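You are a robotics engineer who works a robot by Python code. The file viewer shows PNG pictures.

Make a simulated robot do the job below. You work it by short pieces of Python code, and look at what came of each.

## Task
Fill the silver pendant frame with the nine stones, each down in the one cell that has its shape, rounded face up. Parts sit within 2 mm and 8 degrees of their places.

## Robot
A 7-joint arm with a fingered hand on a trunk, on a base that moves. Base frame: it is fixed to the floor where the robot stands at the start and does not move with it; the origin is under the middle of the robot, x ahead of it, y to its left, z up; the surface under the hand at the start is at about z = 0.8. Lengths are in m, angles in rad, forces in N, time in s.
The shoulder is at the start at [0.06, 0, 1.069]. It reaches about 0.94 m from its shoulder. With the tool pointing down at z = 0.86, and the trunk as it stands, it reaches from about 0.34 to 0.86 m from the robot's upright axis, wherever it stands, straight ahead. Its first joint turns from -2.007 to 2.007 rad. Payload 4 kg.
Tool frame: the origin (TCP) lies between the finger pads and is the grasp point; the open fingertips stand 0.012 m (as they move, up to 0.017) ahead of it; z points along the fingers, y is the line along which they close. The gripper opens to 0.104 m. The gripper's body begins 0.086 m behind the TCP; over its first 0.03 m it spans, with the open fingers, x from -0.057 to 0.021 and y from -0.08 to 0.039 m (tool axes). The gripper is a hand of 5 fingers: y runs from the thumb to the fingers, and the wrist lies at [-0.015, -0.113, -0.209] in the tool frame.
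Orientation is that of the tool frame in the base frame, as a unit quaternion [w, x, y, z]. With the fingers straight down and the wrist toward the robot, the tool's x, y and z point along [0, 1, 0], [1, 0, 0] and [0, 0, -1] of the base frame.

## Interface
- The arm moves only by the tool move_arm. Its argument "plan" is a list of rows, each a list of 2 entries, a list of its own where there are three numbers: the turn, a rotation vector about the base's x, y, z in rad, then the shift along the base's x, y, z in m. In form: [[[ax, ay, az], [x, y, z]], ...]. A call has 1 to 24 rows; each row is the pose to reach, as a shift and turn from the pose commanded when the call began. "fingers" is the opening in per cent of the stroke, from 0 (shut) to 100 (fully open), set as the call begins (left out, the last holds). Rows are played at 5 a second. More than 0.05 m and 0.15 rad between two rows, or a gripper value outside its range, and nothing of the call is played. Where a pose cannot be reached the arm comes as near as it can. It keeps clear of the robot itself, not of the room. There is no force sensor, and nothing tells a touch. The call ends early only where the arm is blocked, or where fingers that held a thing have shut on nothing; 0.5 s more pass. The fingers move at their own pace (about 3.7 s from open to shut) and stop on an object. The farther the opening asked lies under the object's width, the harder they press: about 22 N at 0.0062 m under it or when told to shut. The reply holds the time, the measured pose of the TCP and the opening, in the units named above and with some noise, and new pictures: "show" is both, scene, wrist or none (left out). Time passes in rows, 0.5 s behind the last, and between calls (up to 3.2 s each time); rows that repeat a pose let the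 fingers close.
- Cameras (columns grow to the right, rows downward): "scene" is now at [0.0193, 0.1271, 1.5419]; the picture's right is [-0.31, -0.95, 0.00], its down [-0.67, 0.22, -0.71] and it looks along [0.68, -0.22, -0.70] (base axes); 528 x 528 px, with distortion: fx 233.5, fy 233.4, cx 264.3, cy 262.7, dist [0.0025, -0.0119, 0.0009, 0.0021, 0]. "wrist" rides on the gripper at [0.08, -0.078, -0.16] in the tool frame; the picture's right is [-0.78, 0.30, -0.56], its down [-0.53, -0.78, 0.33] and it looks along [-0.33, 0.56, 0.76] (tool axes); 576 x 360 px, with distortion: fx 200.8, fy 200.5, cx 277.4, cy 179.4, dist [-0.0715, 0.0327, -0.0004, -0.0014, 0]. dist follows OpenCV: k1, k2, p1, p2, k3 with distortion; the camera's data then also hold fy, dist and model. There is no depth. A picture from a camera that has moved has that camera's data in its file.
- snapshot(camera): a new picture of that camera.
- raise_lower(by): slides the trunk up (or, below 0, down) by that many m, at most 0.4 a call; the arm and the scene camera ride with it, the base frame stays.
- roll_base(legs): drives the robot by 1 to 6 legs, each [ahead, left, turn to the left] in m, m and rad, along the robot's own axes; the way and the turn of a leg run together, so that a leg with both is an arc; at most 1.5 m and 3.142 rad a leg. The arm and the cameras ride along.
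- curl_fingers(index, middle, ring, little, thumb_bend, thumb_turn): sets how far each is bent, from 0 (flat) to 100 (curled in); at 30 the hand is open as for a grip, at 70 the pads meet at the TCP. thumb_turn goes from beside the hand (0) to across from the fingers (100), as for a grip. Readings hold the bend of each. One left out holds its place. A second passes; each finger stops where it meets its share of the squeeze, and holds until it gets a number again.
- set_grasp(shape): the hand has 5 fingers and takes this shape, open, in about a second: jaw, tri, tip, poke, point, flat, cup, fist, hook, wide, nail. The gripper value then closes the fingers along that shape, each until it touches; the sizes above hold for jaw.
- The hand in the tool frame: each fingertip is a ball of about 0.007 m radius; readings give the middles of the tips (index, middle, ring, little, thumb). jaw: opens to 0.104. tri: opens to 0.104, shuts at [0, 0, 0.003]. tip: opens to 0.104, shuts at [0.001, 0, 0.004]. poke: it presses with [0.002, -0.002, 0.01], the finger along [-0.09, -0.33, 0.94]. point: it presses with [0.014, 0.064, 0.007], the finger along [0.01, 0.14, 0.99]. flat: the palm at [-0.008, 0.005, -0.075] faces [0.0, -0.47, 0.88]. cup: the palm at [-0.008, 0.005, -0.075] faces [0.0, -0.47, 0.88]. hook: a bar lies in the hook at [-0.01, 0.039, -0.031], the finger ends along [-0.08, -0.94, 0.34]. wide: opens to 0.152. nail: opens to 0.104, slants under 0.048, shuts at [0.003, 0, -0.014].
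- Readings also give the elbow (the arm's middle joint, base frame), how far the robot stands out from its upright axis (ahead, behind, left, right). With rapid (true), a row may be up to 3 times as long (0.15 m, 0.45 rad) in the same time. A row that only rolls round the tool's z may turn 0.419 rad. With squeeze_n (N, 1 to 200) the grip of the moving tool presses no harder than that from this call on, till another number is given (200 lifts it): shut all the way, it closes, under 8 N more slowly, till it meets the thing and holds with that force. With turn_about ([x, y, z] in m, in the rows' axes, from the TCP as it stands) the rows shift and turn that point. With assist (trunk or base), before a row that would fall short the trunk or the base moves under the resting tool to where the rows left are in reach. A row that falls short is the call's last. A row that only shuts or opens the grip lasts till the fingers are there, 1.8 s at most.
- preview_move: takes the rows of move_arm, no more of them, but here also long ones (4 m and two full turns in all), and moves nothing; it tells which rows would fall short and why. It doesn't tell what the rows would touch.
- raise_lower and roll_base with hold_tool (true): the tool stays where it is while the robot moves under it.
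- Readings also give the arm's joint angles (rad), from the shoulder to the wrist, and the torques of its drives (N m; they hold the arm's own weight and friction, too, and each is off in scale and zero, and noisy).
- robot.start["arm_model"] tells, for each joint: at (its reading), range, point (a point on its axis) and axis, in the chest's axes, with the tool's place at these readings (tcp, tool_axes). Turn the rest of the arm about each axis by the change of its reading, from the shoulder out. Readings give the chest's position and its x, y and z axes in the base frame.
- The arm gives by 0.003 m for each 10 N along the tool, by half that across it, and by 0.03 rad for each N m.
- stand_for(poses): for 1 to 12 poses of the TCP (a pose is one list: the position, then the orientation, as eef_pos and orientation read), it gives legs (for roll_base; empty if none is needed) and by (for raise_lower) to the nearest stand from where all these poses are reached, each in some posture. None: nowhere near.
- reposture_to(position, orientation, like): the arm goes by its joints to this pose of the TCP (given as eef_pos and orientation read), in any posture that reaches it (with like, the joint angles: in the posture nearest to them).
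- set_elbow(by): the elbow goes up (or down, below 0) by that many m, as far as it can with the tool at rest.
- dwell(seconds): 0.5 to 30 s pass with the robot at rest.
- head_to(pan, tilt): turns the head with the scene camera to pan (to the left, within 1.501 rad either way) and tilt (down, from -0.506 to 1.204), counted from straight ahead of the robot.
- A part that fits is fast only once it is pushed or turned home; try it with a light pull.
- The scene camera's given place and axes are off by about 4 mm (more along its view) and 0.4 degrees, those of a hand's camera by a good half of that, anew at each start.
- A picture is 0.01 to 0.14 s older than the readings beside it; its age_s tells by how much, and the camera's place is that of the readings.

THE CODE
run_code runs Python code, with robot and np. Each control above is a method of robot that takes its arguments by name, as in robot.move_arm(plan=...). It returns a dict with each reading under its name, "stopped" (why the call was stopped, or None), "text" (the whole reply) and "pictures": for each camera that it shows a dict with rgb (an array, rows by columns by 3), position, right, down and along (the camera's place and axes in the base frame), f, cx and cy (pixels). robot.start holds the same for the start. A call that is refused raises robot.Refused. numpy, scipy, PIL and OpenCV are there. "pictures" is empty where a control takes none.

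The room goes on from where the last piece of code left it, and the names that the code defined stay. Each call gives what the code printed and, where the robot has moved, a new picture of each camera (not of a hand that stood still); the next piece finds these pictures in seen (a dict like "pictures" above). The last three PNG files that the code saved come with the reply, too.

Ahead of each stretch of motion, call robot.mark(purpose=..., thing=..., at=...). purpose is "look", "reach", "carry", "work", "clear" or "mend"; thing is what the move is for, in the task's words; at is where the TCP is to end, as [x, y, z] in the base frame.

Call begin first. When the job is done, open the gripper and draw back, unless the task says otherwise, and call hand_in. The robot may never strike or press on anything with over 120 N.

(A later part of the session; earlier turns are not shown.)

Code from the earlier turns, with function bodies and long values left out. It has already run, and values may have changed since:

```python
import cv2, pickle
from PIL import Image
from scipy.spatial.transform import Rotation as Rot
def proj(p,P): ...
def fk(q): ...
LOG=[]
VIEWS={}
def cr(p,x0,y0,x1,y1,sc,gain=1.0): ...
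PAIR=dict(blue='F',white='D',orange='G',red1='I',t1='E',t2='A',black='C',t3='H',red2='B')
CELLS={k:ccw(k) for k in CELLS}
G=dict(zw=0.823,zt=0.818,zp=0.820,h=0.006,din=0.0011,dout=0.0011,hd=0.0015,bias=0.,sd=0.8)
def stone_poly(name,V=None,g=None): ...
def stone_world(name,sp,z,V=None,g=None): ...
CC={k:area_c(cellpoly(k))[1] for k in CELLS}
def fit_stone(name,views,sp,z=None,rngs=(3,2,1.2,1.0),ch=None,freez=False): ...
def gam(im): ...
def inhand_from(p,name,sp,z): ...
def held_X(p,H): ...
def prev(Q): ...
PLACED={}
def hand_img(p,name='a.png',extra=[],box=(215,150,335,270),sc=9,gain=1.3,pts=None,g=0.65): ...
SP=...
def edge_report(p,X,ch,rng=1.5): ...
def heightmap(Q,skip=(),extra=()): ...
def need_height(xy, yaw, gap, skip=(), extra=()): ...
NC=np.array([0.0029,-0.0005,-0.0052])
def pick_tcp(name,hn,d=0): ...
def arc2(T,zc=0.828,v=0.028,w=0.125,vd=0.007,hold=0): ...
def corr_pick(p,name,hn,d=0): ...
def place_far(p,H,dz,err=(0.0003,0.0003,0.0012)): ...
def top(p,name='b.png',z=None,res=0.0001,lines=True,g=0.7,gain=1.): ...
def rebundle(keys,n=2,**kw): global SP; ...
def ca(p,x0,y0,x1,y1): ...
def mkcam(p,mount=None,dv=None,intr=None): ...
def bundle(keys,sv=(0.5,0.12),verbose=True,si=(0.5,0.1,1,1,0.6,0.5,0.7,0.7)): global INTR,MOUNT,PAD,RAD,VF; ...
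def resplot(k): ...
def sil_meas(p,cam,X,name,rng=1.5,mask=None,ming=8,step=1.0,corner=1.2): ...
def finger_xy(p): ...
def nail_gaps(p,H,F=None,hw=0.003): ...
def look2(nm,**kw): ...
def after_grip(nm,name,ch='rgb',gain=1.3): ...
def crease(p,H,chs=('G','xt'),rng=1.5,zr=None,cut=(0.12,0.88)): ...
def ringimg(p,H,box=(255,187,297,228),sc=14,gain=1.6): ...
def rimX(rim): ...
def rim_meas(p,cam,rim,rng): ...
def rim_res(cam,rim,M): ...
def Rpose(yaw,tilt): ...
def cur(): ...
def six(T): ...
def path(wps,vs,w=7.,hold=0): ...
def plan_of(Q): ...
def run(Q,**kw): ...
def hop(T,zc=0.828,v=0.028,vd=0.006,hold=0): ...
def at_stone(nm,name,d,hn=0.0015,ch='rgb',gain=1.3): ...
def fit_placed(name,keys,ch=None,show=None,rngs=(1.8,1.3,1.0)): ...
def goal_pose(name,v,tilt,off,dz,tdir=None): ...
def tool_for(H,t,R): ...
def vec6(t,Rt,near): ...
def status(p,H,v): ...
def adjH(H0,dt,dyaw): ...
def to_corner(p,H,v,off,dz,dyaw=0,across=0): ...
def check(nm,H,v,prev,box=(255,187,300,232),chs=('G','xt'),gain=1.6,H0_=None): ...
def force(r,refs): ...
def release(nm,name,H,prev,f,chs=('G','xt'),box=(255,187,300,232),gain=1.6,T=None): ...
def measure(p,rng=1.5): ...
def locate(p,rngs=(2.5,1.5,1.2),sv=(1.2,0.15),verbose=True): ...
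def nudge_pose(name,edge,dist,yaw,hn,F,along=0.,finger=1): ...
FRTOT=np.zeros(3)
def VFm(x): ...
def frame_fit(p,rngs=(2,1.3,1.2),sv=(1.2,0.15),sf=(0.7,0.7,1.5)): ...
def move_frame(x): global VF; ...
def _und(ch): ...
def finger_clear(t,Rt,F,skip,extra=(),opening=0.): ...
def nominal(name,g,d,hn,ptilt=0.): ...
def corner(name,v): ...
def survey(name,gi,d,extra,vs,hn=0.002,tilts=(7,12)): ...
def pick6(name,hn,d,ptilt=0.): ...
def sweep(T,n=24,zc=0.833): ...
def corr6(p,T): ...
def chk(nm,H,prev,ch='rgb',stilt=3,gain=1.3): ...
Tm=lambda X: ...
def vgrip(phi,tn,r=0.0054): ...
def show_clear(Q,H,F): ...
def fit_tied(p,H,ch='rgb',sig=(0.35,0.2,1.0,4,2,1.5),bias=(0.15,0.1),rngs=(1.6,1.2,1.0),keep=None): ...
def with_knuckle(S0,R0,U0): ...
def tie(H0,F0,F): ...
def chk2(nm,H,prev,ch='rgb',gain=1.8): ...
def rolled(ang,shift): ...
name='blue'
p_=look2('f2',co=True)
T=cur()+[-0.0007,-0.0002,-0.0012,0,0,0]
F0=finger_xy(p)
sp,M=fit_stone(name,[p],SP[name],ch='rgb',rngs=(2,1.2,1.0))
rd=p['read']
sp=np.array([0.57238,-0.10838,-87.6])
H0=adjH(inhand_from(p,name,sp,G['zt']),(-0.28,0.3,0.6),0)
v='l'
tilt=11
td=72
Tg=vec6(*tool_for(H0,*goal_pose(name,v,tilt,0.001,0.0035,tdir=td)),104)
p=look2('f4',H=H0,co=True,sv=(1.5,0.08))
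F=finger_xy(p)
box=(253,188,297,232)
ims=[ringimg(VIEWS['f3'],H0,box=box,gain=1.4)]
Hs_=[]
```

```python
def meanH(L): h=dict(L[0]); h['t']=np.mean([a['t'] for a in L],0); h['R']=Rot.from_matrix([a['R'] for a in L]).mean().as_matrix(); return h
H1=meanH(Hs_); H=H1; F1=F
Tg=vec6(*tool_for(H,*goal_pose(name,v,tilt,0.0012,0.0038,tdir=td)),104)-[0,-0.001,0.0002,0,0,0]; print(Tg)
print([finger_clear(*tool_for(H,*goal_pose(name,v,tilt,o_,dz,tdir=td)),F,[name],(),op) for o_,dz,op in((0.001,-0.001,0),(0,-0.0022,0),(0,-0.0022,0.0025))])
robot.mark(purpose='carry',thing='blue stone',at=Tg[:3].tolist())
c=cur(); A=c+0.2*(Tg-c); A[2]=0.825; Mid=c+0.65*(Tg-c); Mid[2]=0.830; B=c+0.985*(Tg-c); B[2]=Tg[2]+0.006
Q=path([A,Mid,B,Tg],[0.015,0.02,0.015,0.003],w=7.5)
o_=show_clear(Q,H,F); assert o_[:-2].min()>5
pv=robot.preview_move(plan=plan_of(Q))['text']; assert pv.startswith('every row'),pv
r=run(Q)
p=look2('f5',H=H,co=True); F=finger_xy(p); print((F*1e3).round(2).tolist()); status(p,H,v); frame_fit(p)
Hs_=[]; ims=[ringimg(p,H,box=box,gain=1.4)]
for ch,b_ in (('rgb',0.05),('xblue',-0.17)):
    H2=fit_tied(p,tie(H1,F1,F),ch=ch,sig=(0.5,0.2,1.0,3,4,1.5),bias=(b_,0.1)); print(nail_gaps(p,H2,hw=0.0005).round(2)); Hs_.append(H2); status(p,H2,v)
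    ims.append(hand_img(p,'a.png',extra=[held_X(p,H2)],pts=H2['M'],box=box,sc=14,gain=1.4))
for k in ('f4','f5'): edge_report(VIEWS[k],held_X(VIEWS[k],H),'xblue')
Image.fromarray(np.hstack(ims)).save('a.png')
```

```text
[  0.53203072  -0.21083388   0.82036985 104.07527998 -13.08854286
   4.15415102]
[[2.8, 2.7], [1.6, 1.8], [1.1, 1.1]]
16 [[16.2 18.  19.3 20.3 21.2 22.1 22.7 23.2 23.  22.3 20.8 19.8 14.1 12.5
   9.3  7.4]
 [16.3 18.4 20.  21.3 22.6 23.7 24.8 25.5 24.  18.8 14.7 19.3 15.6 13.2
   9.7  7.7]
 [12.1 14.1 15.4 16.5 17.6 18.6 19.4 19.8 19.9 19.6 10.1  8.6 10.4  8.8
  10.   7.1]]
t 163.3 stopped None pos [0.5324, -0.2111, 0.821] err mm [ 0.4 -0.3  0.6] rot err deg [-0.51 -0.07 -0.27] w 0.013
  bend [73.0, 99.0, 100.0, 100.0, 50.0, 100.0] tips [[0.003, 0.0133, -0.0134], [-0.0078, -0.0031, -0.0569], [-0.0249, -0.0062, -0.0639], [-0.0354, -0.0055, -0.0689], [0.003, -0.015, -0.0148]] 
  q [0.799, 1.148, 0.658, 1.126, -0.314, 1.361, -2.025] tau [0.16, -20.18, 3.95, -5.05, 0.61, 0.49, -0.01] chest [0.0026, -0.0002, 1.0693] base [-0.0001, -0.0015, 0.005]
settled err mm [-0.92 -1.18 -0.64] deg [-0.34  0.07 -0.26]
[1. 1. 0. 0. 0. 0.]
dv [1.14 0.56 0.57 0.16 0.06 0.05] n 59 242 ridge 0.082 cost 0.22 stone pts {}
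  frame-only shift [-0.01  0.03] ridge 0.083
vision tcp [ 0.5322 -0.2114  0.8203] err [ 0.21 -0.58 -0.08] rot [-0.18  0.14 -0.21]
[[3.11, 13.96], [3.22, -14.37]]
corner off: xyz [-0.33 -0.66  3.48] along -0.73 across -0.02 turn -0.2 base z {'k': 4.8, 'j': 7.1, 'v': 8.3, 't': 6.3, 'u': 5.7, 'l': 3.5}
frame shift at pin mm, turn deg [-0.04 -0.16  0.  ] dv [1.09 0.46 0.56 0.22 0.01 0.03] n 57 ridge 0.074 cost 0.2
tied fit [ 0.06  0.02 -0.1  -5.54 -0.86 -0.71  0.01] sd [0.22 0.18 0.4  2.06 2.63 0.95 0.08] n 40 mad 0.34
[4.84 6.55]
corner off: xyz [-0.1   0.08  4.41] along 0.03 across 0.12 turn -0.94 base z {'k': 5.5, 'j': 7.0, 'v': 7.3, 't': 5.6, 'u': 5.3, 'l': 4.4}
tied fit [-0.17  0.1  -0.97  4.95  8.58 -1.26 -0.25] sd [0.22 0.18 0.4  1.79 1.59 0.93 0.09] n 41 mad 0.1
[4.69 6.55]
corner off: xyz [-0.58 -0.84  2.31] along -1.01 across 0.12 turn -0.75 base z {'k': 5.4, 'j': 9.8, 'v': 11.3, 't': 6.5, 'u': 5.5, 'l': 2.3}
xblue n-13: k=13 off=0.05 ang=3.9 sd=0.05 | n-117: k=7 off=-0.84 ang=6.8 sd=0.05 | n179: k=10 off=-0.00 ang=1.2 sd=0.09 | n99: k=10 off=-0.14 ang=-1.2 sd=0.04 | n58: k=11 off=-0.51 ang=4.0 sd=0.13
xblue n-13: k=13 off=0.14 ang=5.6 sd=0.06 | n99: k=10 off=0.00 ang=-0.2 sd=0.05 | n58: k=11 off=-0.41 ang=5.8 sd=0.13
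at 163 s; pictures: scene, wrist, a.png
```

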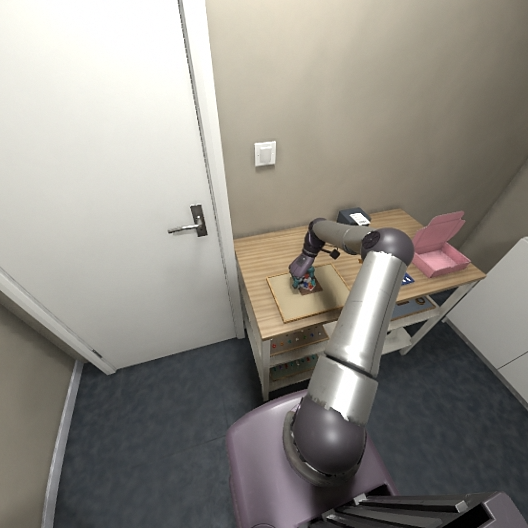

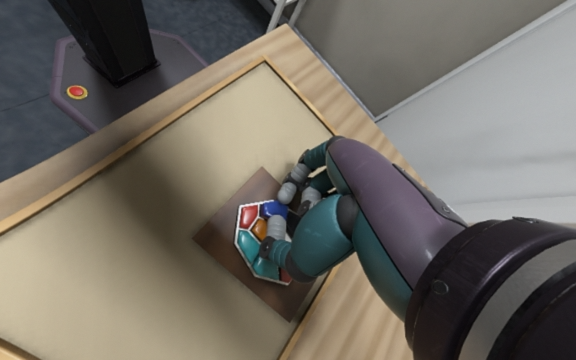

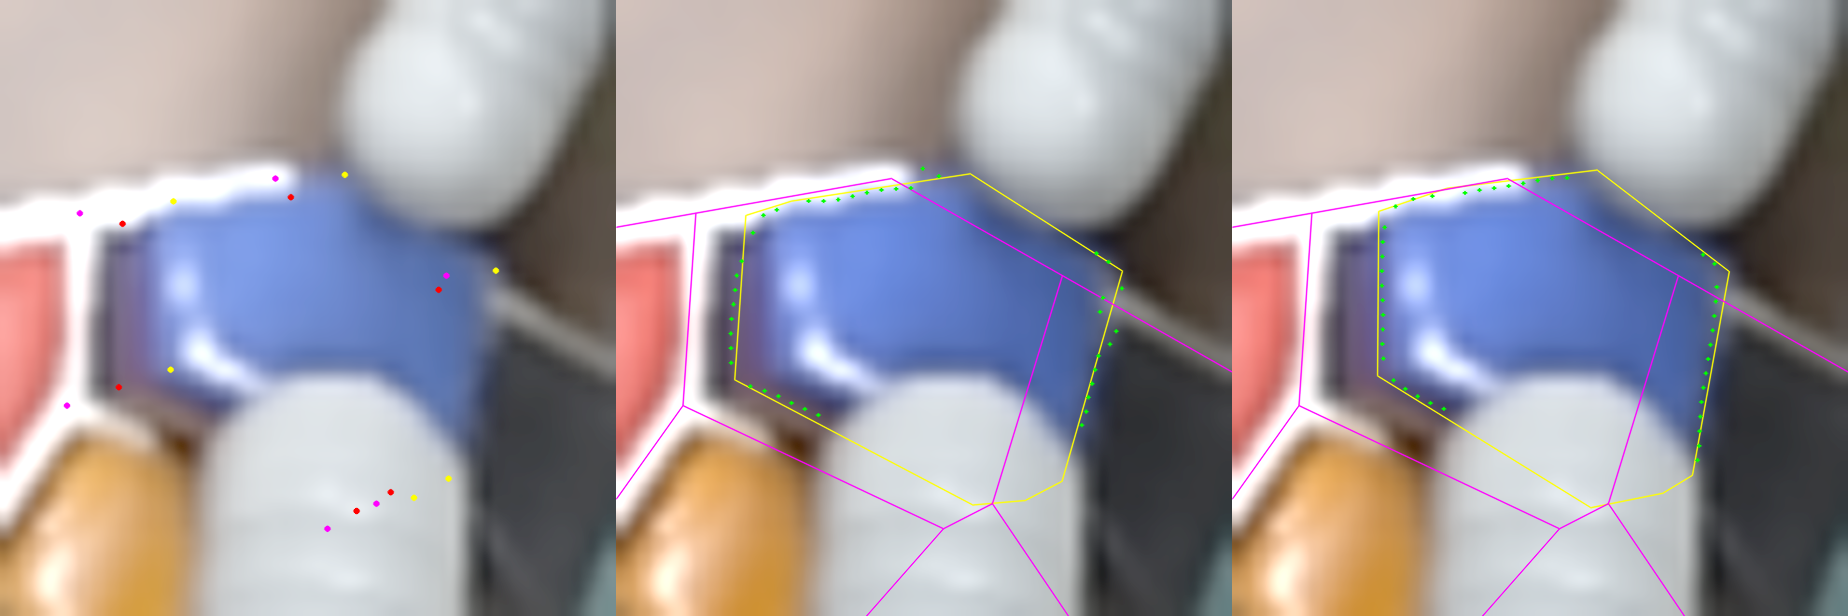

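```python
move_frame(np.array([-0.04,-0.15,0]))
T1=to_corner(p,H,v,1.1e-3,-0.0015); T2=to_corner(p,H,v,-1.0e-3,-0.0023)
c=cur(); T0=T1.copy(); T0[2]+=0.002
Q=path([T0,T1,T2],[0.0016,0.0012,0.0011]); print(((Q-c)*[1e3,1e3,1e3,1,1,1]).round(2)[:,:3].tolist())
robot.mark(purpose='carry',thing='blue stone',at=T2[:3].tolist())
ref=[LOG[-1]]
r=run(Q)
p,F=chk2('f6',H,'f5',ch='xblue',gain=1.4)
```

```text
corner off: xyz [-0.29 -0.51  3.48] along -0.58 across 0.01 turn -0.2 base z {'k': 4.8, 'j': 7.1, 'v': 8.3, 't': 6.3, 'u': 5.7, 'l': 3.5}
step [-0.24 -0.46 -4.98  0.    0.    0.  ]
corner off: xyz [-0.29 -0.51  3.48] along -0.58 across 0.01 turn -0.2 base z {'k': 4.8, 'j': 7.1, 'v': 8.3, 't': 6.3, 'u': 5.7, 'l': 3.5}
step [ 0.76  1.39 -5.78  0.    0.    0.  ]
[[-0.12, -0.23, -1.14], [-0.24, -0.46, -2.95], [-0.24, -0.46, -4.24], [-0.22, -0.42, -5.09], [0.33, 0.58, -5.57], [0.76, 1.39, -5.78]]
t 164.8 stopped None pos [0.5334, -0.2097, 0.8162] err mm [ 0.6 -0.3  1.6] rot err deg [-0.27 -0.15 -0.16] w 0.013
  bend [73.0, 99.0, 100.0, 100.0, 50.0, 100.0] tips [[0.003, 0.0133, -0.0134], [-0.0078, -0.0031, -0.0569], [-0.0249, -0.0062, -0.0639], [-0.0354, -0.0055, -0.0689], [0.003, -0.015, -0.0148]] 
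  q [0.798, 1.157, 0.656, 1.124, -0.314, 1.354, -2.025] tau [-0.18, -20.16, 3.78, -4.43, 0.56, 0.31, 0.06] chest [0.0026, -0.0002, 1.0693] base [-0.0001, -0.0015, 0.005]
settled err mm [-1.27  0.01  1.27] deg [-0.16 -0.   -0.24]
[ 1.5 -1.   0.   0.   0.   0. ]
dv [ 1.17 -1.09 -0.33  0.21  0.14 -0.04] n 30 219 ridge 0.075 cost 0.22 stone pts {}
  frame-only shift [ 0.01 -0.1 ] ridge 0.087
vision tcp [ 0.5327 -0.2106  0.8155] err [-0.09 -1.17  0.94] rot [ 0.04  0.14 -0.28]
[[3.03, 13.95], [3.25, -14.4]]
corner off: xyz [ 0.19  0.29 -1.24] along 0.35 across -0.03 turn -0.26 base z {'k': 0.0, 'j': 2.3, 'v': 3.5, 't': 1.5, 'u': 0.9, 'l': -1.2}
frame shift at pin mm, turn deg [-0.02  0.2  -0.02] dv [ 1.13 -1.   -0.31  0.18  0.1  -0.04] n 26 ridge 0.086 cost 0.2
[-0.1 -0.1  1. ]
xblue n-13: k=13 off=0.14 ang=5.6 sd=0.06 | n99: k=10 off=0.00 ang=-0.2 sd=0.05 | n58: k=11 off=-0.41 ang=5.8 sd=0.13
xblue n-13: k=13 off=0.18 ang=5.0 sd=0.08 | n99: k=10 off=-0.01 ang=-0.8 sd=0.04 | n58: k=11 off=-0.39 ang=5.9 sd=0.14
[2.3, 2.9] [6.2, 2.1]
at 165 s; pictures: scene, wrist, a.png
```

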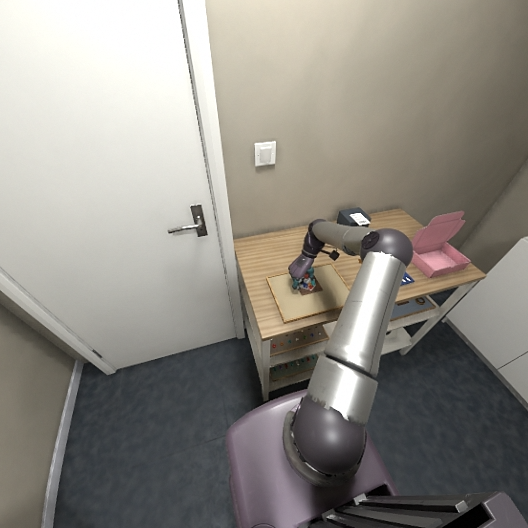

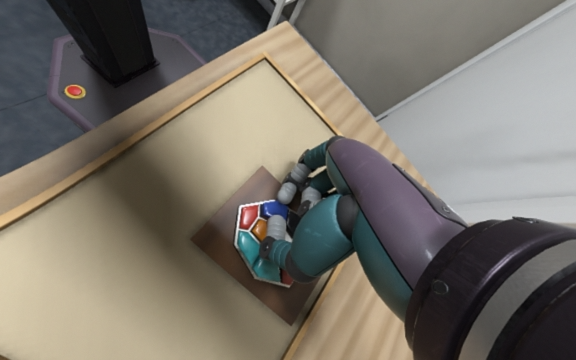

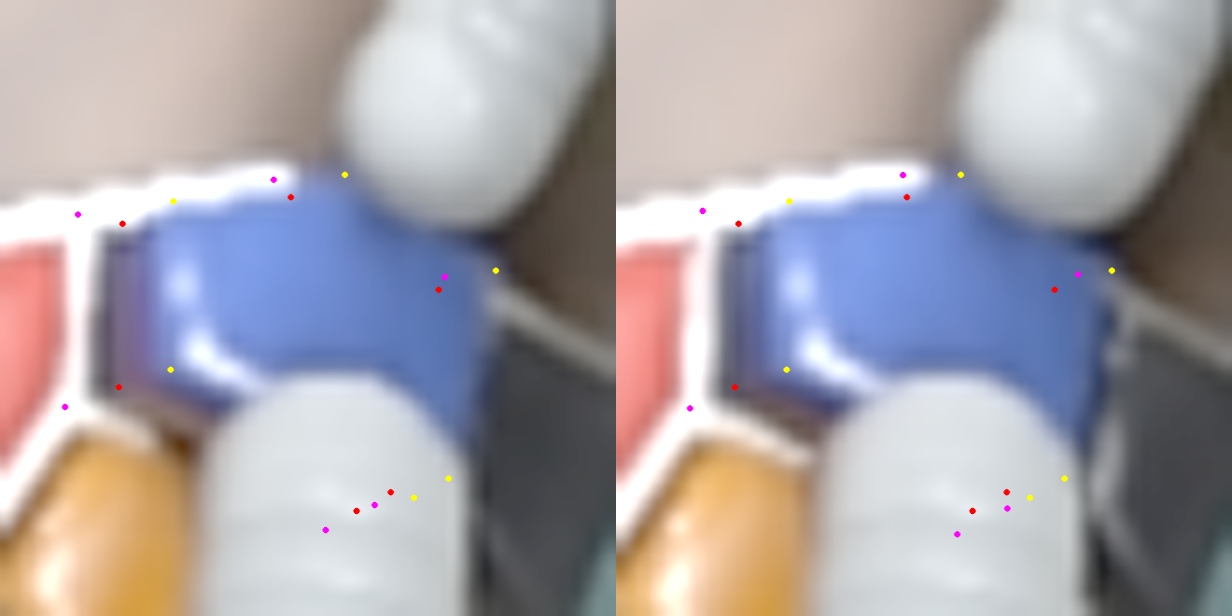

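```python
T2=to_corner(p,H,v,-0.85e-3,-0.0023)
ref=[LOG[-1]]
r=run(path([T2],0.0007))
p,F=chk2('f7',H,'f6',ch='xblue',gain=1.4)
```

```text
corner off: xyz [ 0.19  0.29 -1.24] along 0.35 across -0.03 turn -0.26 base z {'k': 0.0, 'j': 2.3, 'v': 3.5, 't': 1.5, 'u': 0.9, 'l': -1.2}
step [ 0.21  0.46 -1.06  0.    0.    0.  ]
t 165.4 stopped None pos [0.5338, -0.2095, 0.8158] err mm [ 0.8 -0.5  2.3] rot err deg [-0.27 -0.15 -0.16] w 0.0132
  bend [74.0, 99.0, 100.0, 100.0, 50.0, 100.0] tips [[0.003, 0.0133, -0.0134], [-0.0078, -0.0031, -0.0569], [-0.0249, -0.0062, -0.0639], [-0.0354, -0.0055, -0.0689], [0.003, -0.015, -0.0148]] 
  q [0.794, 1.159, 0.654, 1.121, -0.314, 1.356, -2.025] tau [0.04, -19.93, 4.2, -4.55, 0.68, -0.18, -0.08] chest [0.0022, -0.0003, 1.0694] base [-0.0001, -0.0015, 0.005]
settled err mm [-1.05 -0.32  1.94] deg [-0.13  0.01 -0.21]
[ 1.5 -0.5  0.   0.   0.   0. ]
dv [ 1.16 -1.01 -0.33  0.23  0.1  -0.05] n 28 219 ridge 0.105 cost 0.23 stone pts {}
  frame-only shift [-0.02 -0.16] ridge 0.083
vision tcp [ 0.5331 -0.2105  0.8151] err [ 0.09 -1.49  1.61] rot [ 0.1   0.12 -0.26]
[[2.97, 14.0], [3.5, -14.63]]
corner off: xyz [ 0.58  0.43 -1.62] along 0.65 across -0.3 turn -0.25 base z {'k': -0.4, 'j': 1.9, 'v': 3.1, 't': 1.1, 'u': 0.5, 'l': -1.6}
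frame shift at pin mm, turn deg [ 0.07  0.25 -0.07] dv [ 1.18 -0.88 -0.31  0.17  0.12 -0.04] n 26 ridge 0.099 cost 0.17
[-2.  -0.2  1.3]
xblue n-13: k=13 off=0.18 ang=5.0 sd=0.08 | n99: k=10 off=-0.01 ang=-0.8 sd=0.04 | n58: k=11 off=-0.39 ang=5.9 sd=0.14
xblue n-13: k=13 off=-0.05 ang=4.5 sd=0.09 | n99: k=10 off=-0.02 ang=-0.4 sd=0.06 | n58: k=11 off=-0.38 ang=4.5 sd=0.08
[2.0, 2.5] [5.8, 1.7]
at 165 s; pictures: scene, wrist, a.png
```

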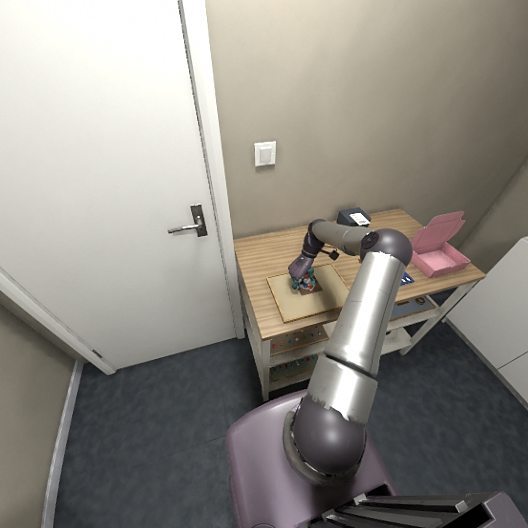

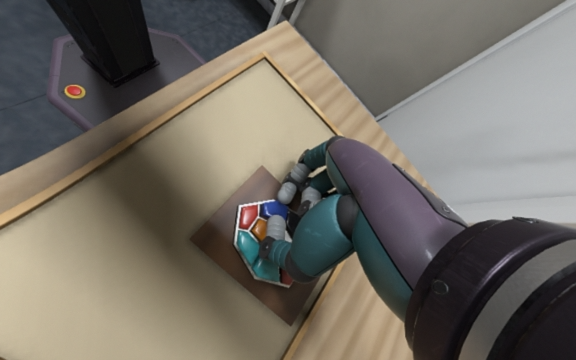

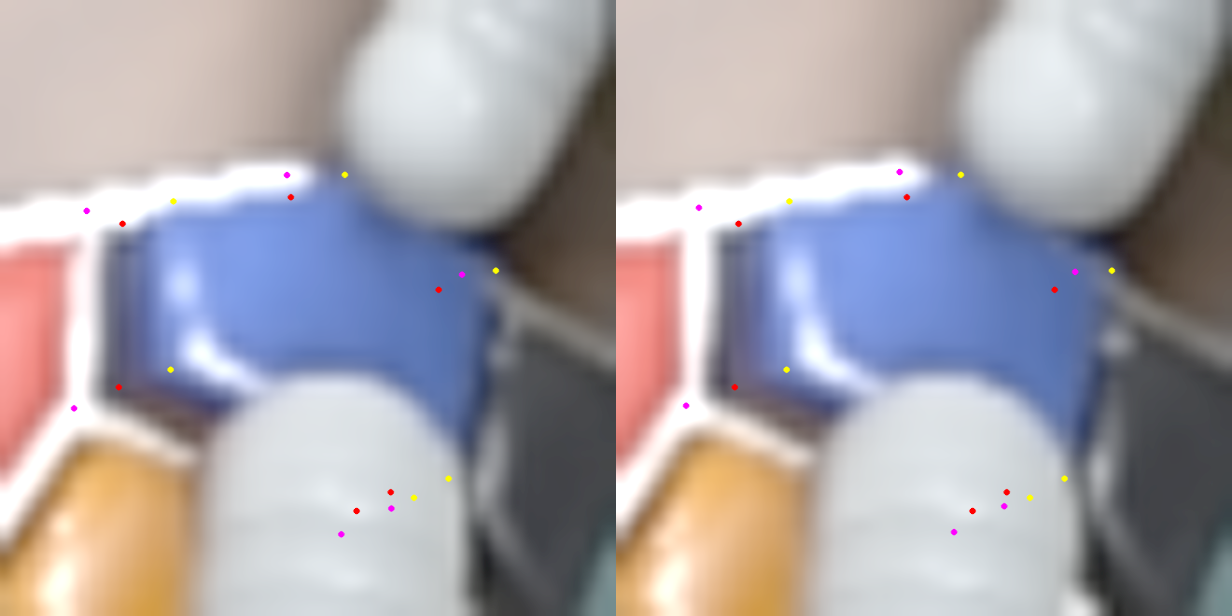

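```python
move_frame(np.array([0.07,0.25,-0.05]))
robot.mark(purpose='clear',thing='blue stone',at=cur()[:3].tolist())
p=release('f8',name,H,'f7',19,chs=('xblue',),box=box,gain=1.3)
frame_fit(p)
```

```text
t 166.7 stopped None pos [0.5332, -0.2096, 0.8155] err mm [ 0.2 -0.6  2. ] rot err deg [-0.27 -0.15 -0.16] w 0.0201
  bend [72.0, 94.0, 96.0, 97.0, 50.0, 100.0] tips [[0.0031, 0.0164, -0.0144], [-0.0082, -0.0043, -0.0484], [-0.025, -0.0074, -0.0571], [-0.0364, -0.0073, -0.0638], [0.0024, -0.0183, -0.0154]] 
  q [0.794, 1.159, 0.654, 1.124, -0.314, 1.353, -2.025] tau [0.28, -20.53, 3.89, -4.8, 0.54, 0.46, 0.04] chest [0.0026, -0.0002, 1.0693] base [-0.0001, -0.0015, 0.005]
settled err mm [-1.02 -0.69  1.46] deg [-0.11  0.02 -0.27]
[1.  0.5 0.  0.  0.  0. ]
dv [ 1.32  0.29 -0.99  0.08  0.13  0.01] n 52 244 ridge 0.092 cost 0.25 stone pts {}
  frame-only shift [0.01 0.08] ridge 0.108
vision tcp [ 0.5333 -0.2093  0.814 ] err [ 0.31 -0.32  0.47] rot [-0.02  0.15 -0.25]
   xblue kj: k=13 off=0.36 ang=-2.4 sd=0.10 | ul: k=12 off=-0.09 ang=1.4 sd=0.03 | lk: k=13 off=-0.02 ang=-1.1 sd=0.07
frame shift at pin mm, turn deg [-0.1  -0.08  0.1 ] dv [ 1.25  0.2  -1.    0.15  0.07 -0.  ] n 54 ridge 0.11 cost 0.22
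at 167 s; pictures: scene, wrist, a.png
```

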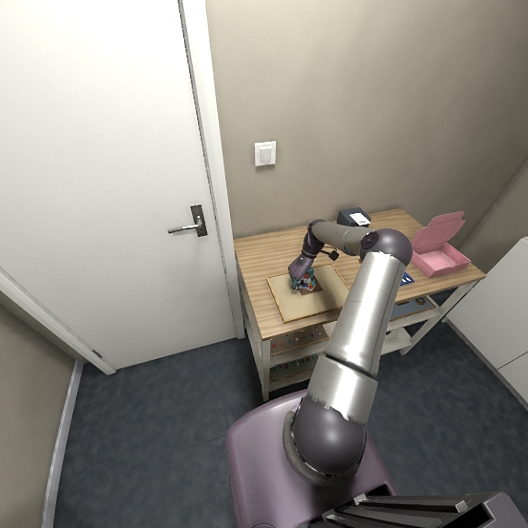

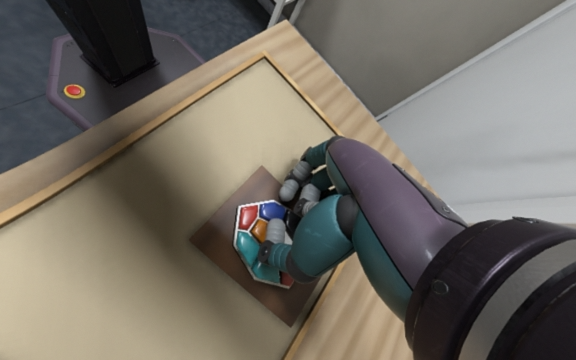

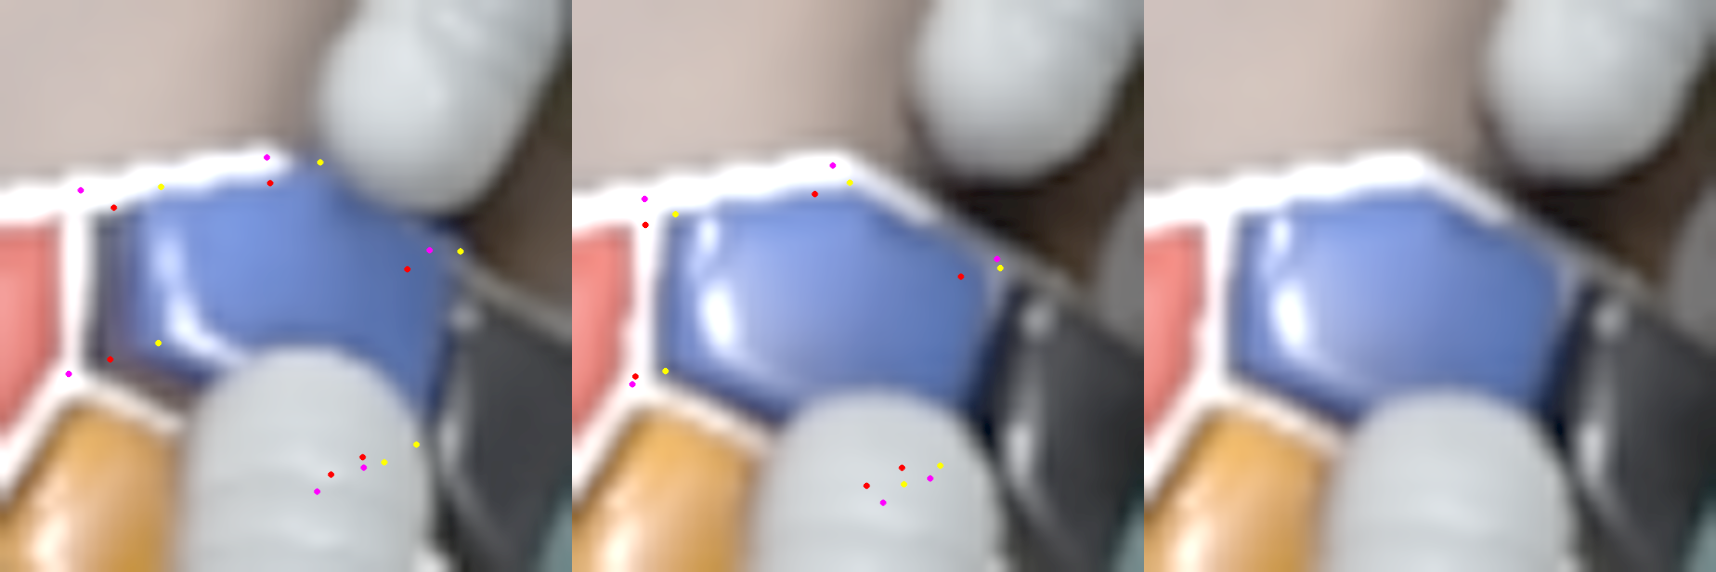

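```python
PLACED['blue']=(np.r_[CC['F'],0],G['zw']-0.0026)
Te=np.array([0.52,-0.335,0.855,58,0,0])
robot.mark(purpose='clear',thing='silver pendant frame',at=Te[:3].tolist())
c=cur(); A=c+[0,0,0.010,0,0.5,-0.2]; Mid=c+0.35*(Te-c); Mid[2]=0.843
Q=path([A,Mid,Te],[0.005,0.018,0.02]); print(len(Q),min(min(finger_clear(q[:3],Rpose(q[3],q[4:]),finger_xy(p),[])) for q in Q[1:]))
pv=robot.preview_move(plan=plan_of(Q))['text']; assert pv.startswith('every row'),pv
r=run(Q)
p=look2('z1',co=True); frame_fit(p)
cam=mkcam(p); uv=proj(cam,np.array([[0.544,-0.228,G['zw']]]))[0].round().astype(int); bx=(uv[0]-42,uv[1]-42,uv[0]+42,uv[1]+42); sc=11
im=gam(cr(p,*bx,sc,1.0)); im2=im.copy()
for k in PLACED:
    X=np.c_[stone_poly(k)+CC[PAIR[k]],np.full(len(stone_poly(k)),G['zw']-0.0028+G['h'])]
    cv2.polylines(im2,[np.round(((proj(cam,X)-bx[:2]+.5)*sc-.5)*16).astype(np.int32)],True,(255,255,0),1,cv2.LINE_AA,4)
Image.fromarray(np.hstack([im,im2])).save('a.png')
```

```text
10 9.6
t 170.0 stopped None pos [0.5198, -0.336, 0.8555] err mm [-0.2 -1.   0.5] rot err deg [-0.05  0.25 -0.16] w 0.0201
  bend [72.0, 93.0, 95.0, 96.0, 50.0, 100.0] tips [[0.0031, 0.0164, -0.0144], [-0.0078, -0.0038, -0.0468], [-0.0251, -0.0065, -0.0549], [-0.0361, -0.0072, -0.0625], [0.0024, -0.0183, -0.0154]] 
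  q [1.148, 1.145, 0.688, 1.073, 0.012, 1.183, -1.785] tau [0.7, -21.02, 4.44, -4.92, 0.87, 0.15, 0.0] chest [0.002, -0.0007, 1.0692] base [-0.0001, -0.0015, 0.005]
settled err mm [-2.18 -0.41 -0.49] deg [ 0.08  0.17 -0.15]
[1.5 0.5 0.  0.  0.  0. ]
dv [ 0.53 -0.77  0.79  0.16  0.12  0.07] n 21 254 ridge 0.035 cost 0.09 stone pts {}
  frame-only shift [-0.01  0.01] ridge 0.033
vision tcp [ 0.5183 -0.3362  0.8553] err [-1.66 -1.17  0.3 ] rot [ 0.24  0.29 -0.07]
frame shift at pin mm, turn deg [-0.    0.    0.04] dv [ 0.53 -0.78  0.78  0.16  0.12  0.07] n 21 ridge 0.039 cost 0.09
at 170 s; pictures: scene, wrist, a.png
```

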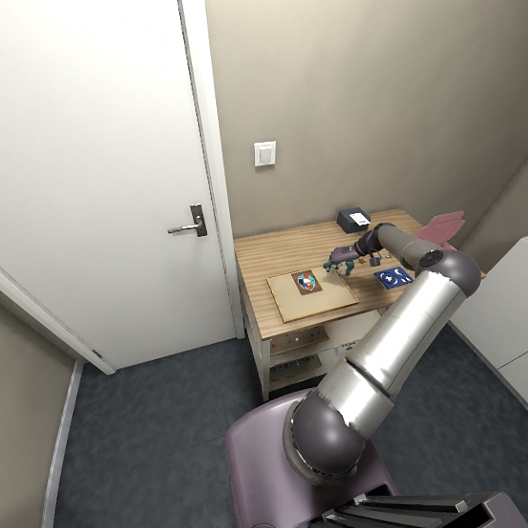

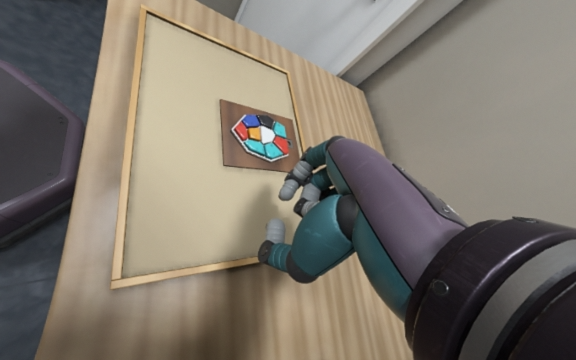

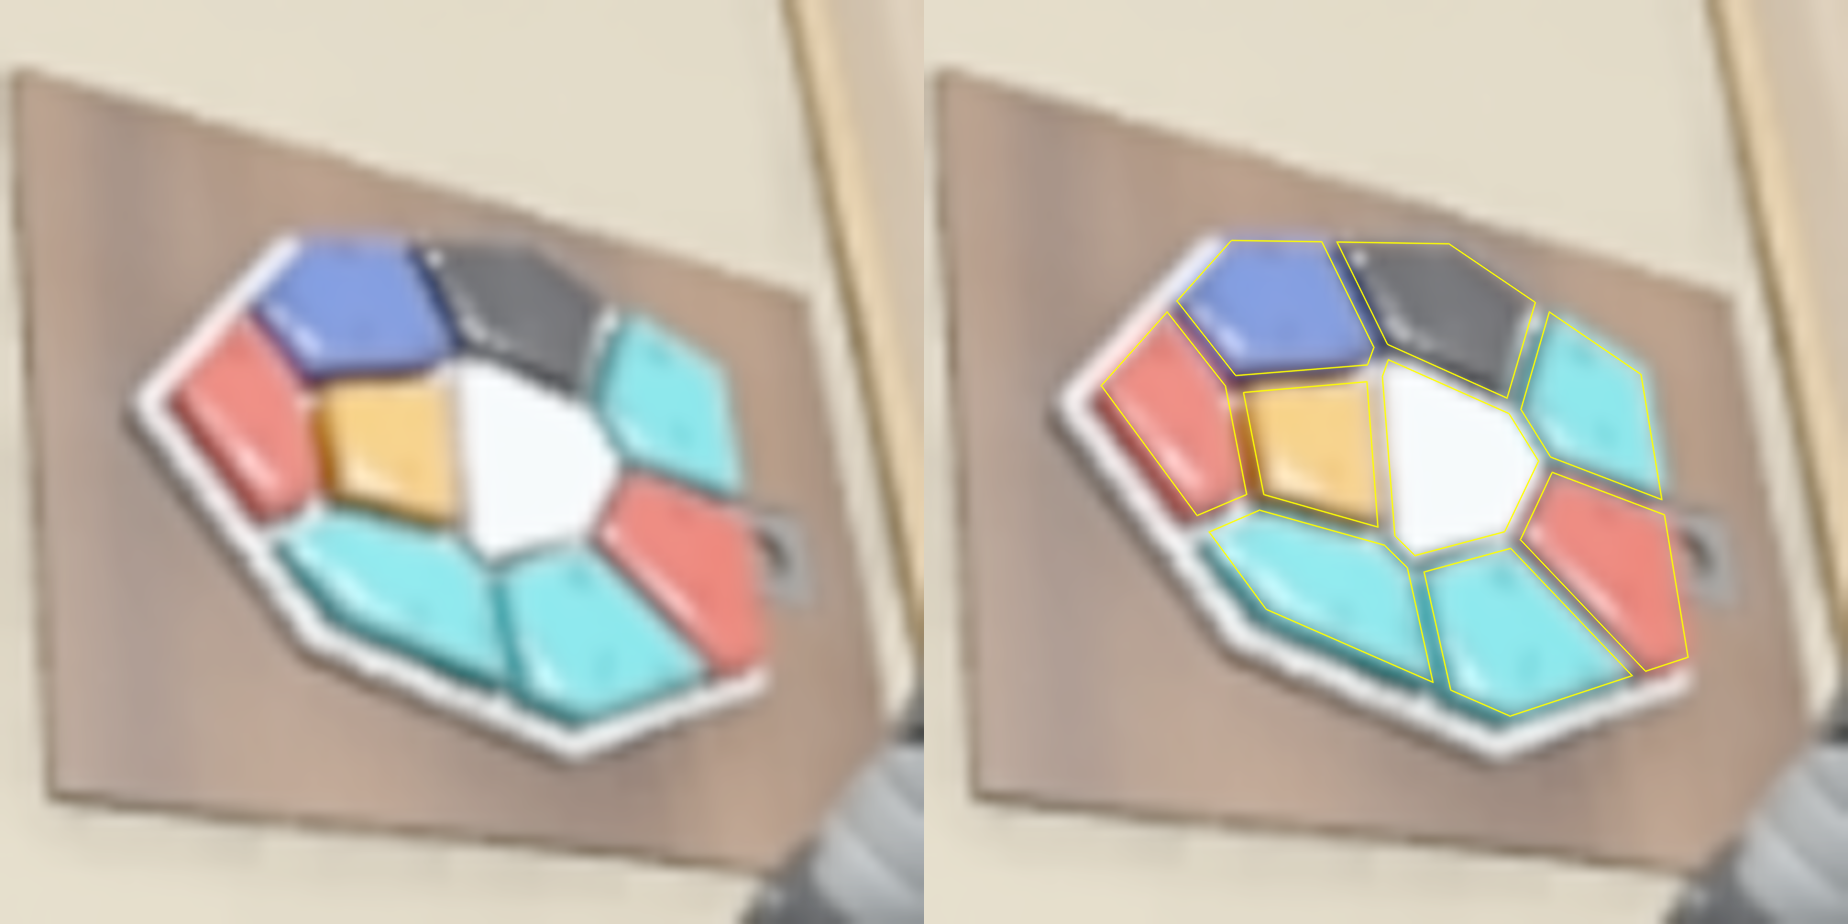

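```python
chs={'t1':'xt','t2':'xt','t3':'xt','red1':'xred','red2':'xred','orange':'xorange','blue':'xblue','black':'r','white':'R'}
for k in chs:
    keys=['z1','f8']+(['f4','g9'] if k!='blue' and k!='orange' else (['f4','g13'] if k=='orange' else []))
    try: fit_placed(k,keys,ch=chs[k])
    except Exception as e: print(k,'fit failed',e)
    crease(p,inhand_from(p,k,np.r_[CC[PAIR[k]],0],G['zw']-0.0028),(chs[k],),rng=2.0)
print('px per mm of height',np.diff(proj(cam,np.array([[0.544,-0.228,0.820],[0.544,-0.228,0.821]])),axis=0).round(2), 'frame total shift',FRTOT.round(2))
def ov(k,sc=8,half=52):
    q=VIEWS[k]; cam=mkcam(q); uv=proj(cam,np.array([[0.544,-0.228,G['zw']]]))[0].round().astype(int); uv[1]=min(uv[1],359-half); bx=(uv[0]-half,uv[1]-half,uv[0]+half,uv[1]+half)
    im=gam(cr(q,*bx,sc,1.1))
    for s_ in PLACED:
        X=np.c_[stone_poly(s_)+CC[PAIR[s_]],np.full(len(stone_poly(s_)),G['zw']-0.0028+G['h'])]
        cv2.polylines(im,[np.round(((proj(cam,X)-bx[:2]+.5)*sc-.5)*16).astype(np.int32)],True,(255,255,0),1,cv2.LINE_AA,4)
    return im
Image.fromarray(np.hstack([ov('f8'),ov('g13')])).save('a.png')
```

```text
t1 dx,dy,dz,rx,ry,rz,bias [ 0.68 -0.05  0.9  -0.4  -0.69  1.21 -0.03] sd [0.1 0.1 0.2 1.4 0.9 0.8] n [21, 29, 30, 32] mad 0.1 base corners vs wall top [-2.2 -2.3 -2.2 -2.1 -1.9]
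   xt qr: k=8 off=-0.14 ang=-1.0 sd=0.08 | rf: k=8 off=-1.06 ang=11.3 sd=0.21 | ed: k=11 off=0.04 ang=1.4 sd=0.08 | dq: k=15 off=0.63 ang=0.6 sd=0.04
t2 dx,dy,dz,rx,ry,rz,bias [ 0.06 -0.47  1.09 -0.9   1.39 -0.97 -0.04] sd [0.1 0.2 0.2 2.1 2.1 1.4] n [19, 0, 28, 27] mad 0.15 base corners vs wall top [-2.  -1.6 -1.6 -1.9 -2.2]
   xt np: k=9 off=0.04 ang=0.4 sd=0.07 | ob: k=10 off=0.57 ang=-0.9 sd=0.08 | ba: k=11 off=0.35 ang=1.8 sd=0.07 | an: k=10 off=0.30 ang=0.0 sd=0.00
t3 dx,dy,dz,rx,ry,rz,bias [-0.94 -0.21  0.61 -1.19  0.55 -1.05  0.04] sd [0.2 0.2 0.2 2.7 1.9 1.3] n [21, 19, 26, 8] mad 0.24 base corners vs wall top [-2.6 -2.5 -2.4 -2.2 -2.3 -2.6]
   xt sw: k=11 off=0.20 ang=0.1 sd=0.09 | hg: k=8 off=1.05 ang=1.6 sd=0.04 | gf: k=16 off=0.57 ang=2.6 sd=0.07 | fr: k=9 off=-0.73 ang=3.9 sd=0.20
red1 dx,dy,dz,rx,ry,rz,bias [-0.67 -0.13  1.21  3.01 -1.47  0.54 -0.05] sd [0.2 0.2 0.2 2.1 2.5 1. ] n [16, 25, 12, 19] mad 0.14 base corners vs wall top [-1.1 -1.9 -2.4 -2.1 -1.4]
   xred ji: k=8 off=0.10 ang=-0.0 sd=0.00 | ih: k=14 off=1.49 ang=-1.7 sd=0.13 | wv: k=10 off=-0.29 ang=2.1 sd=0.11 | vj: k=8 off=0.29 ang=-0.5 sd=0.03
red2 dx,dy,dz,rx,ry,rz,bias [-0.31 -0.02  1.51 -0.03  5.7  -2.11 -0.01] sd [0.1 0.1 0.2 1.1 1.7 0.9] n [22, 10, 31, 30] mad 0.09 base corners vs wall top [-0.8 -0.1 -1.6 -2.3 -2.5]
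   xred oq: k=6 off=-0.12 ang=0.8 sd=0.10 | qd: k=16 off=0.55 ang=0.8 sd=0.07 | cb: k=13 off=0.38 ang=-1.0 sd=0.07 | bo: k=10 off=0.61 ang=-2.1 sd=0.12
orange dx,dy,dz,rx,ry,rz,bias [ 0.27  0.59  1.27  3.53 -1.47  1.85 -0.01] sd [0.1 0.2 0.2 1.4 1.4 1.1] n [20, 5, 33, 21] mad 0.1 base corners vs wall top [-1.6 -2.4 -2.1 -0.9]
   xorange vw: k=9 off=-0.43 ang=-1.2 sd=0.16 | ws: k=10 off=0.87 ang=1.4 sd=0.06 | st: k=13 off=0.48 ang=1.2 sd=0.03 | tv: k=11 off=0.98 ang=-1.5 sd=0.05
blue dx,dy,dz,rx,ry,rz,bias [-0.27 -0.59  1.1  -2.56 -2.28 -1.36  0.01] sd [0.4 0.4 0.7 3.1 3.4 1. ] n [21, 35] mad 0.05 base corners vs wall top [-2.4 -2.3 -1.7 -1.2 -1.3 -2.1]
   xblue kj: k=7 off=0.46 ang=-7.4 sd=0.02 | jv: k=8 off=0.89 ang=-2.3 sd=0.04 | vt: k=12 off=0.55 ang=-0.9 sd=0.02 | ul: k=10 off=0.29 ang=0.3 sd=0.03 | lk: k=8 off=0.06 ang=-0.4 sd=0.05
black dx,dy,dz,rx,ry,rz,bias [-1.13 -0.11  0.48  0.52  0.16  1.23 -0.02] sd [0.2 0.1 0.2 2.7 1.6 1.1] n [23, 2, 7, 17] mad 0.15 base corners vs wall top [-2.4 -2.4 -2.6 -2.6 -2.5]
   r ml: k=9 off=-0.01 ang=-2.8 sd=0.05 | lu: k=9 off=1.03 ang=-0.4 sd=0.06 | up: k=11 off=0.83 ang=0.3 sd=0.11 | pn: k=5 off=-0.72 ang=-6.6 sd=0.04 | nm: k=9 off=0.01 ang=-1.2 sd=0.03
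white dx,dy,dz,rx,ry,rz,bias [ 0.13 -0.19  0.9   0.88  0.27  0.    0.05] sd [0.1 0.1 0.2 1.4 1.4 0.9] n [18, 3, 29, 34] mad 0.12 base corners vs wall top [-1.9 -1.9 -2.2 -2.3 -2.3 -2.1 -2. ]
   R ts: k=14 off=-0.32 ang=0.9 sd=0.08 | rq: k=8 off=-0.02 ang=0.3 sd=0.04 | qo: k=7 off=0.46 ang=-0.5 sd=0.05 | pu: k=12 off=0.43 ang=-0.6 sd=0.07
px per mm of height [[ 0.39 -0.39]] frame total shift [ 0.17 -0.03 -0.6 ]
at 170 s; pictures: a.png
```

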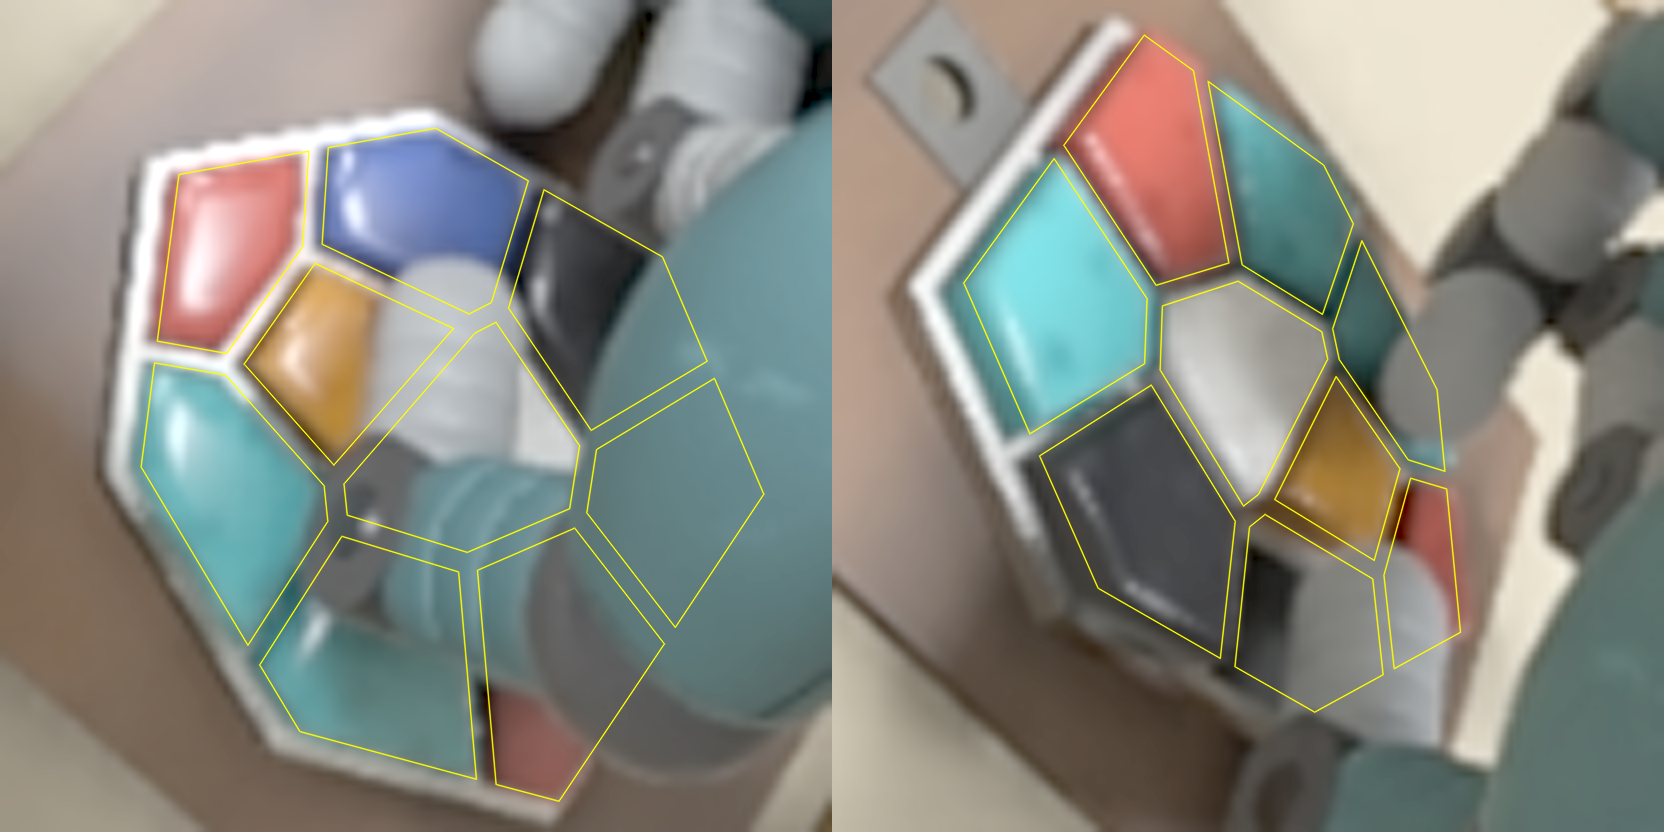

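```python
def sens(q,nm):
    cam=mkcam(q); Pn=stone_poly(nm)+CC[PAIR[nm]]; L=CELLS[PAIR[nm]]; z=G['zw']+0.004; a=proj(cam,np.c_[Pn,np.full(len(Pn),z)]); b=proj(cam,np.c_[Pn,np.full(len(Pn),z+0.001)]); out={}
    for i in range(len(L)):
        j=(i+1)%len(L); d=a[j]-a[i]; nn=np.array([d[1],-d[0]])/np.linalg.norm(d); nn*=np.sign(nn@(a[i]-a.mean(0))); out[L[i]+L[j]]=round(float(nn@(b[i]-a[i])),2)
    return out
ims=[]
for nm,ch,keys in (('red2','R',('g5','g9','g13','g14','f4','z1')),('orange','R',('g13','f4','z1')),('blue','B',('z1','f8'))):
    for k in keys:
        q=VIEWS[k]; Hs=inhand_from(q,nm,np.r_[CC[PAIR[nm]],0],G['zw']-0.0028); print(nm,k,sens(q,nm)); crease(q,Hs,(ch,),rng=1.8)
        if (nm,k) in (('red2','g9'),('red2','g13'),('red2','f4'),('red2','z1'),('orange','z1'),('blue','z1')):
            uv=proj(mkcam(q),np.r_[CC[PAIR[nm]],G['zw']+0.003][None])[0].round().astype(int); ims.append(ringimg(q,Hs,box=(uv[0]-20,uv[1]-20,uv[0]+20,uv[1]+20),gain=1.0,sc=13))
Image.fromarray(np.vstack([np.hstack(ims[:3]),np.hstack(ims[3:])])).save('a.png')
```

```text
red2 g5 {'oq': -0.11, 'qd': 0.75, 'dc': 0.67, 'cb': -0.24, 'bo': -0.77}
   R oq: k=9 off=-1.42 ang=0.4 sd=0.15 | qd: k=23 off=1.01 ang=-0.1 sd=0.06 | dc: k=7 off=0.97 ang=0.6 sd=0.04 | cb: k=17 off=-0.52 ang=1.5 sd=0.09 | bo: k=11 off=-1.35 ang=6.4 sd=0.06
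red2 g9 {'oq': -0.13, 'qd': 0.78, 'dc': 0.71, 'cb': -0.23, 'bo': -0.8}
   R oq: k=10 off=-1.29 ang=0.6 sd=0.19 | qd: k=23 off=1.03 ang=-0.3 sd=0.07 | dc: k=8 off=0.74 ang=2.1 sd=0.04 | cb: k=18 off=-0.73 ang=0.7 sd=0.06 | bo: k=7 off=-1.27 ang=1.2 sd=0.03
red2 g13 {'oq': -0.04, 'qd': 0.91, 'dc': 0.79, 'cb': -0.45, 'bo': -0.95}
   R oq: k=7 off=0.01 ang=1.4 sd=0.05 | qd: k=24 off=1.00 ang=-0.2 sd=0.06 | dc: k=7 off=1.13 ang=-1.7 sd=0.10 | cb: k=17 off=-0.85 ang=5.3 sd=0.20 | bo: k=13 off=-1.44 ang=-1.2 sd=0.04
red2 g14 {'oq': -0.41, 'qd': 0.51, 'dc': 0.6, 'cb': 0.12, 'bo': -0.6}
   R dc: k=4 off=0.55 ang=6.0 sd=0.27 | cb: k=12 off=1.53 ang=-0.2 sd=0.06 | bo: k=14 off=-1.29 ang=-1.5 sd=0.10
red2 f4 {'oq': -0.73, 'qd': 0.51, 'dc': 0.83, 'cb': 0.53, 'bo': -0.74}
   R oq: k=13 off=-0.89 ang=1.0 sd=0.09 | qd: k=13 off=0.25 ang=-3.7 sd=0.15 | dc: k=7 off=0.70 ang=-2.4 sd=0.06 | cb: k=15 off=0.76 ang=-3.0 sd=0.11 | bo: k=14 off=-0.65 ang=0.3 sd=0.06
red2 z1 {'oq': -0.21, 'qd': -0.55, 'dc': -0.17, 'cb': 0.49, 'bo': 0.47}
   R oq: k=6 off=-0.58 ang=-3.0 sd=0.05 | qd: k=16 off=-0.58 ang=1.0 sd=0.03 | cb: k=13 off=0.71 ang=-6.9 sd=0.45 | bo: k=10 off=0.14 ang=0.7 sd=0.06
orange g13 {'vw': 0.81, 'ws': 0.82, 'st': -0.67, 'tv': -0.65}
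   R vw: k=10 off=0.49 ang=-3.9 sd=0.16 | ws: k=14 off=0.83 ang=-1.4 sd=0.07 | st: k=17 off=-0.92 ang=3.7 sd=0.14 | tv: k=11 off=-1.22 ang=-5.6 sd=0.21
orange f4 {'vw': -0.26, 'ws': 0.96, 'st': 0.46, 'tv': -0.85}
   R vw: k=11 off=-1.02 ang=0.7 sd=0.08 | ws: k=16 off=0.18 ang=-0.4 sd=0.04 | st: k=18 off=0.53 ang=1.3 sd=0.09 | tv: k=22 off=-0.60 ang=-2.6 sd=0.13
orange z1 {'vw': -0.43, 'ws': -0.49, 'st': 0.42, 'tv': 0.38}
   R vw: k=9 off=-0.69 ang=-0.5 sd=0.08 | ws: k=10 off=-0.61 ang=0.6 sd=0.05 | st: k=13 off=-0.08 ang=0.8 sd=0.05 | tv: k=11 off=0.31 ang=-0.6 sd=0.14
blue z1 {'kj': 0.05, 'jv': -0.55, 'vt': -0.4, 'tu': 0.21, 'ul': 0.52, 'lk': 0.45}
   B jv: k=8 off=-0.39 ang=4.0 sd=0.08 | vt: k=12 off=-0.57 ang=-0.7 sd=0.08 | ul: k=10 off=0.22 ang=-0.2 sd=0.04 | lk: k=8 off=0.50 ang=2.3 sd=0.10
blue f8 {'kj': 0.06, 'jv': -0.35, 'vt': -0.21, 'tu': 0.19, 'ul': 0.43, 'lk': 0.32}
   B jv: k=8 off=-0.84 ang=-5.8 sd=0.23 | vt: k=4 off=-1.27 ang=4.2 sd=0.11 | ul: k=12 off=0.28 ang=-5.7 sd=0.14 | lk: k=13 off=1.55 ang=-2.0 sd=0.07
at 170 s; pictures: a.png
```

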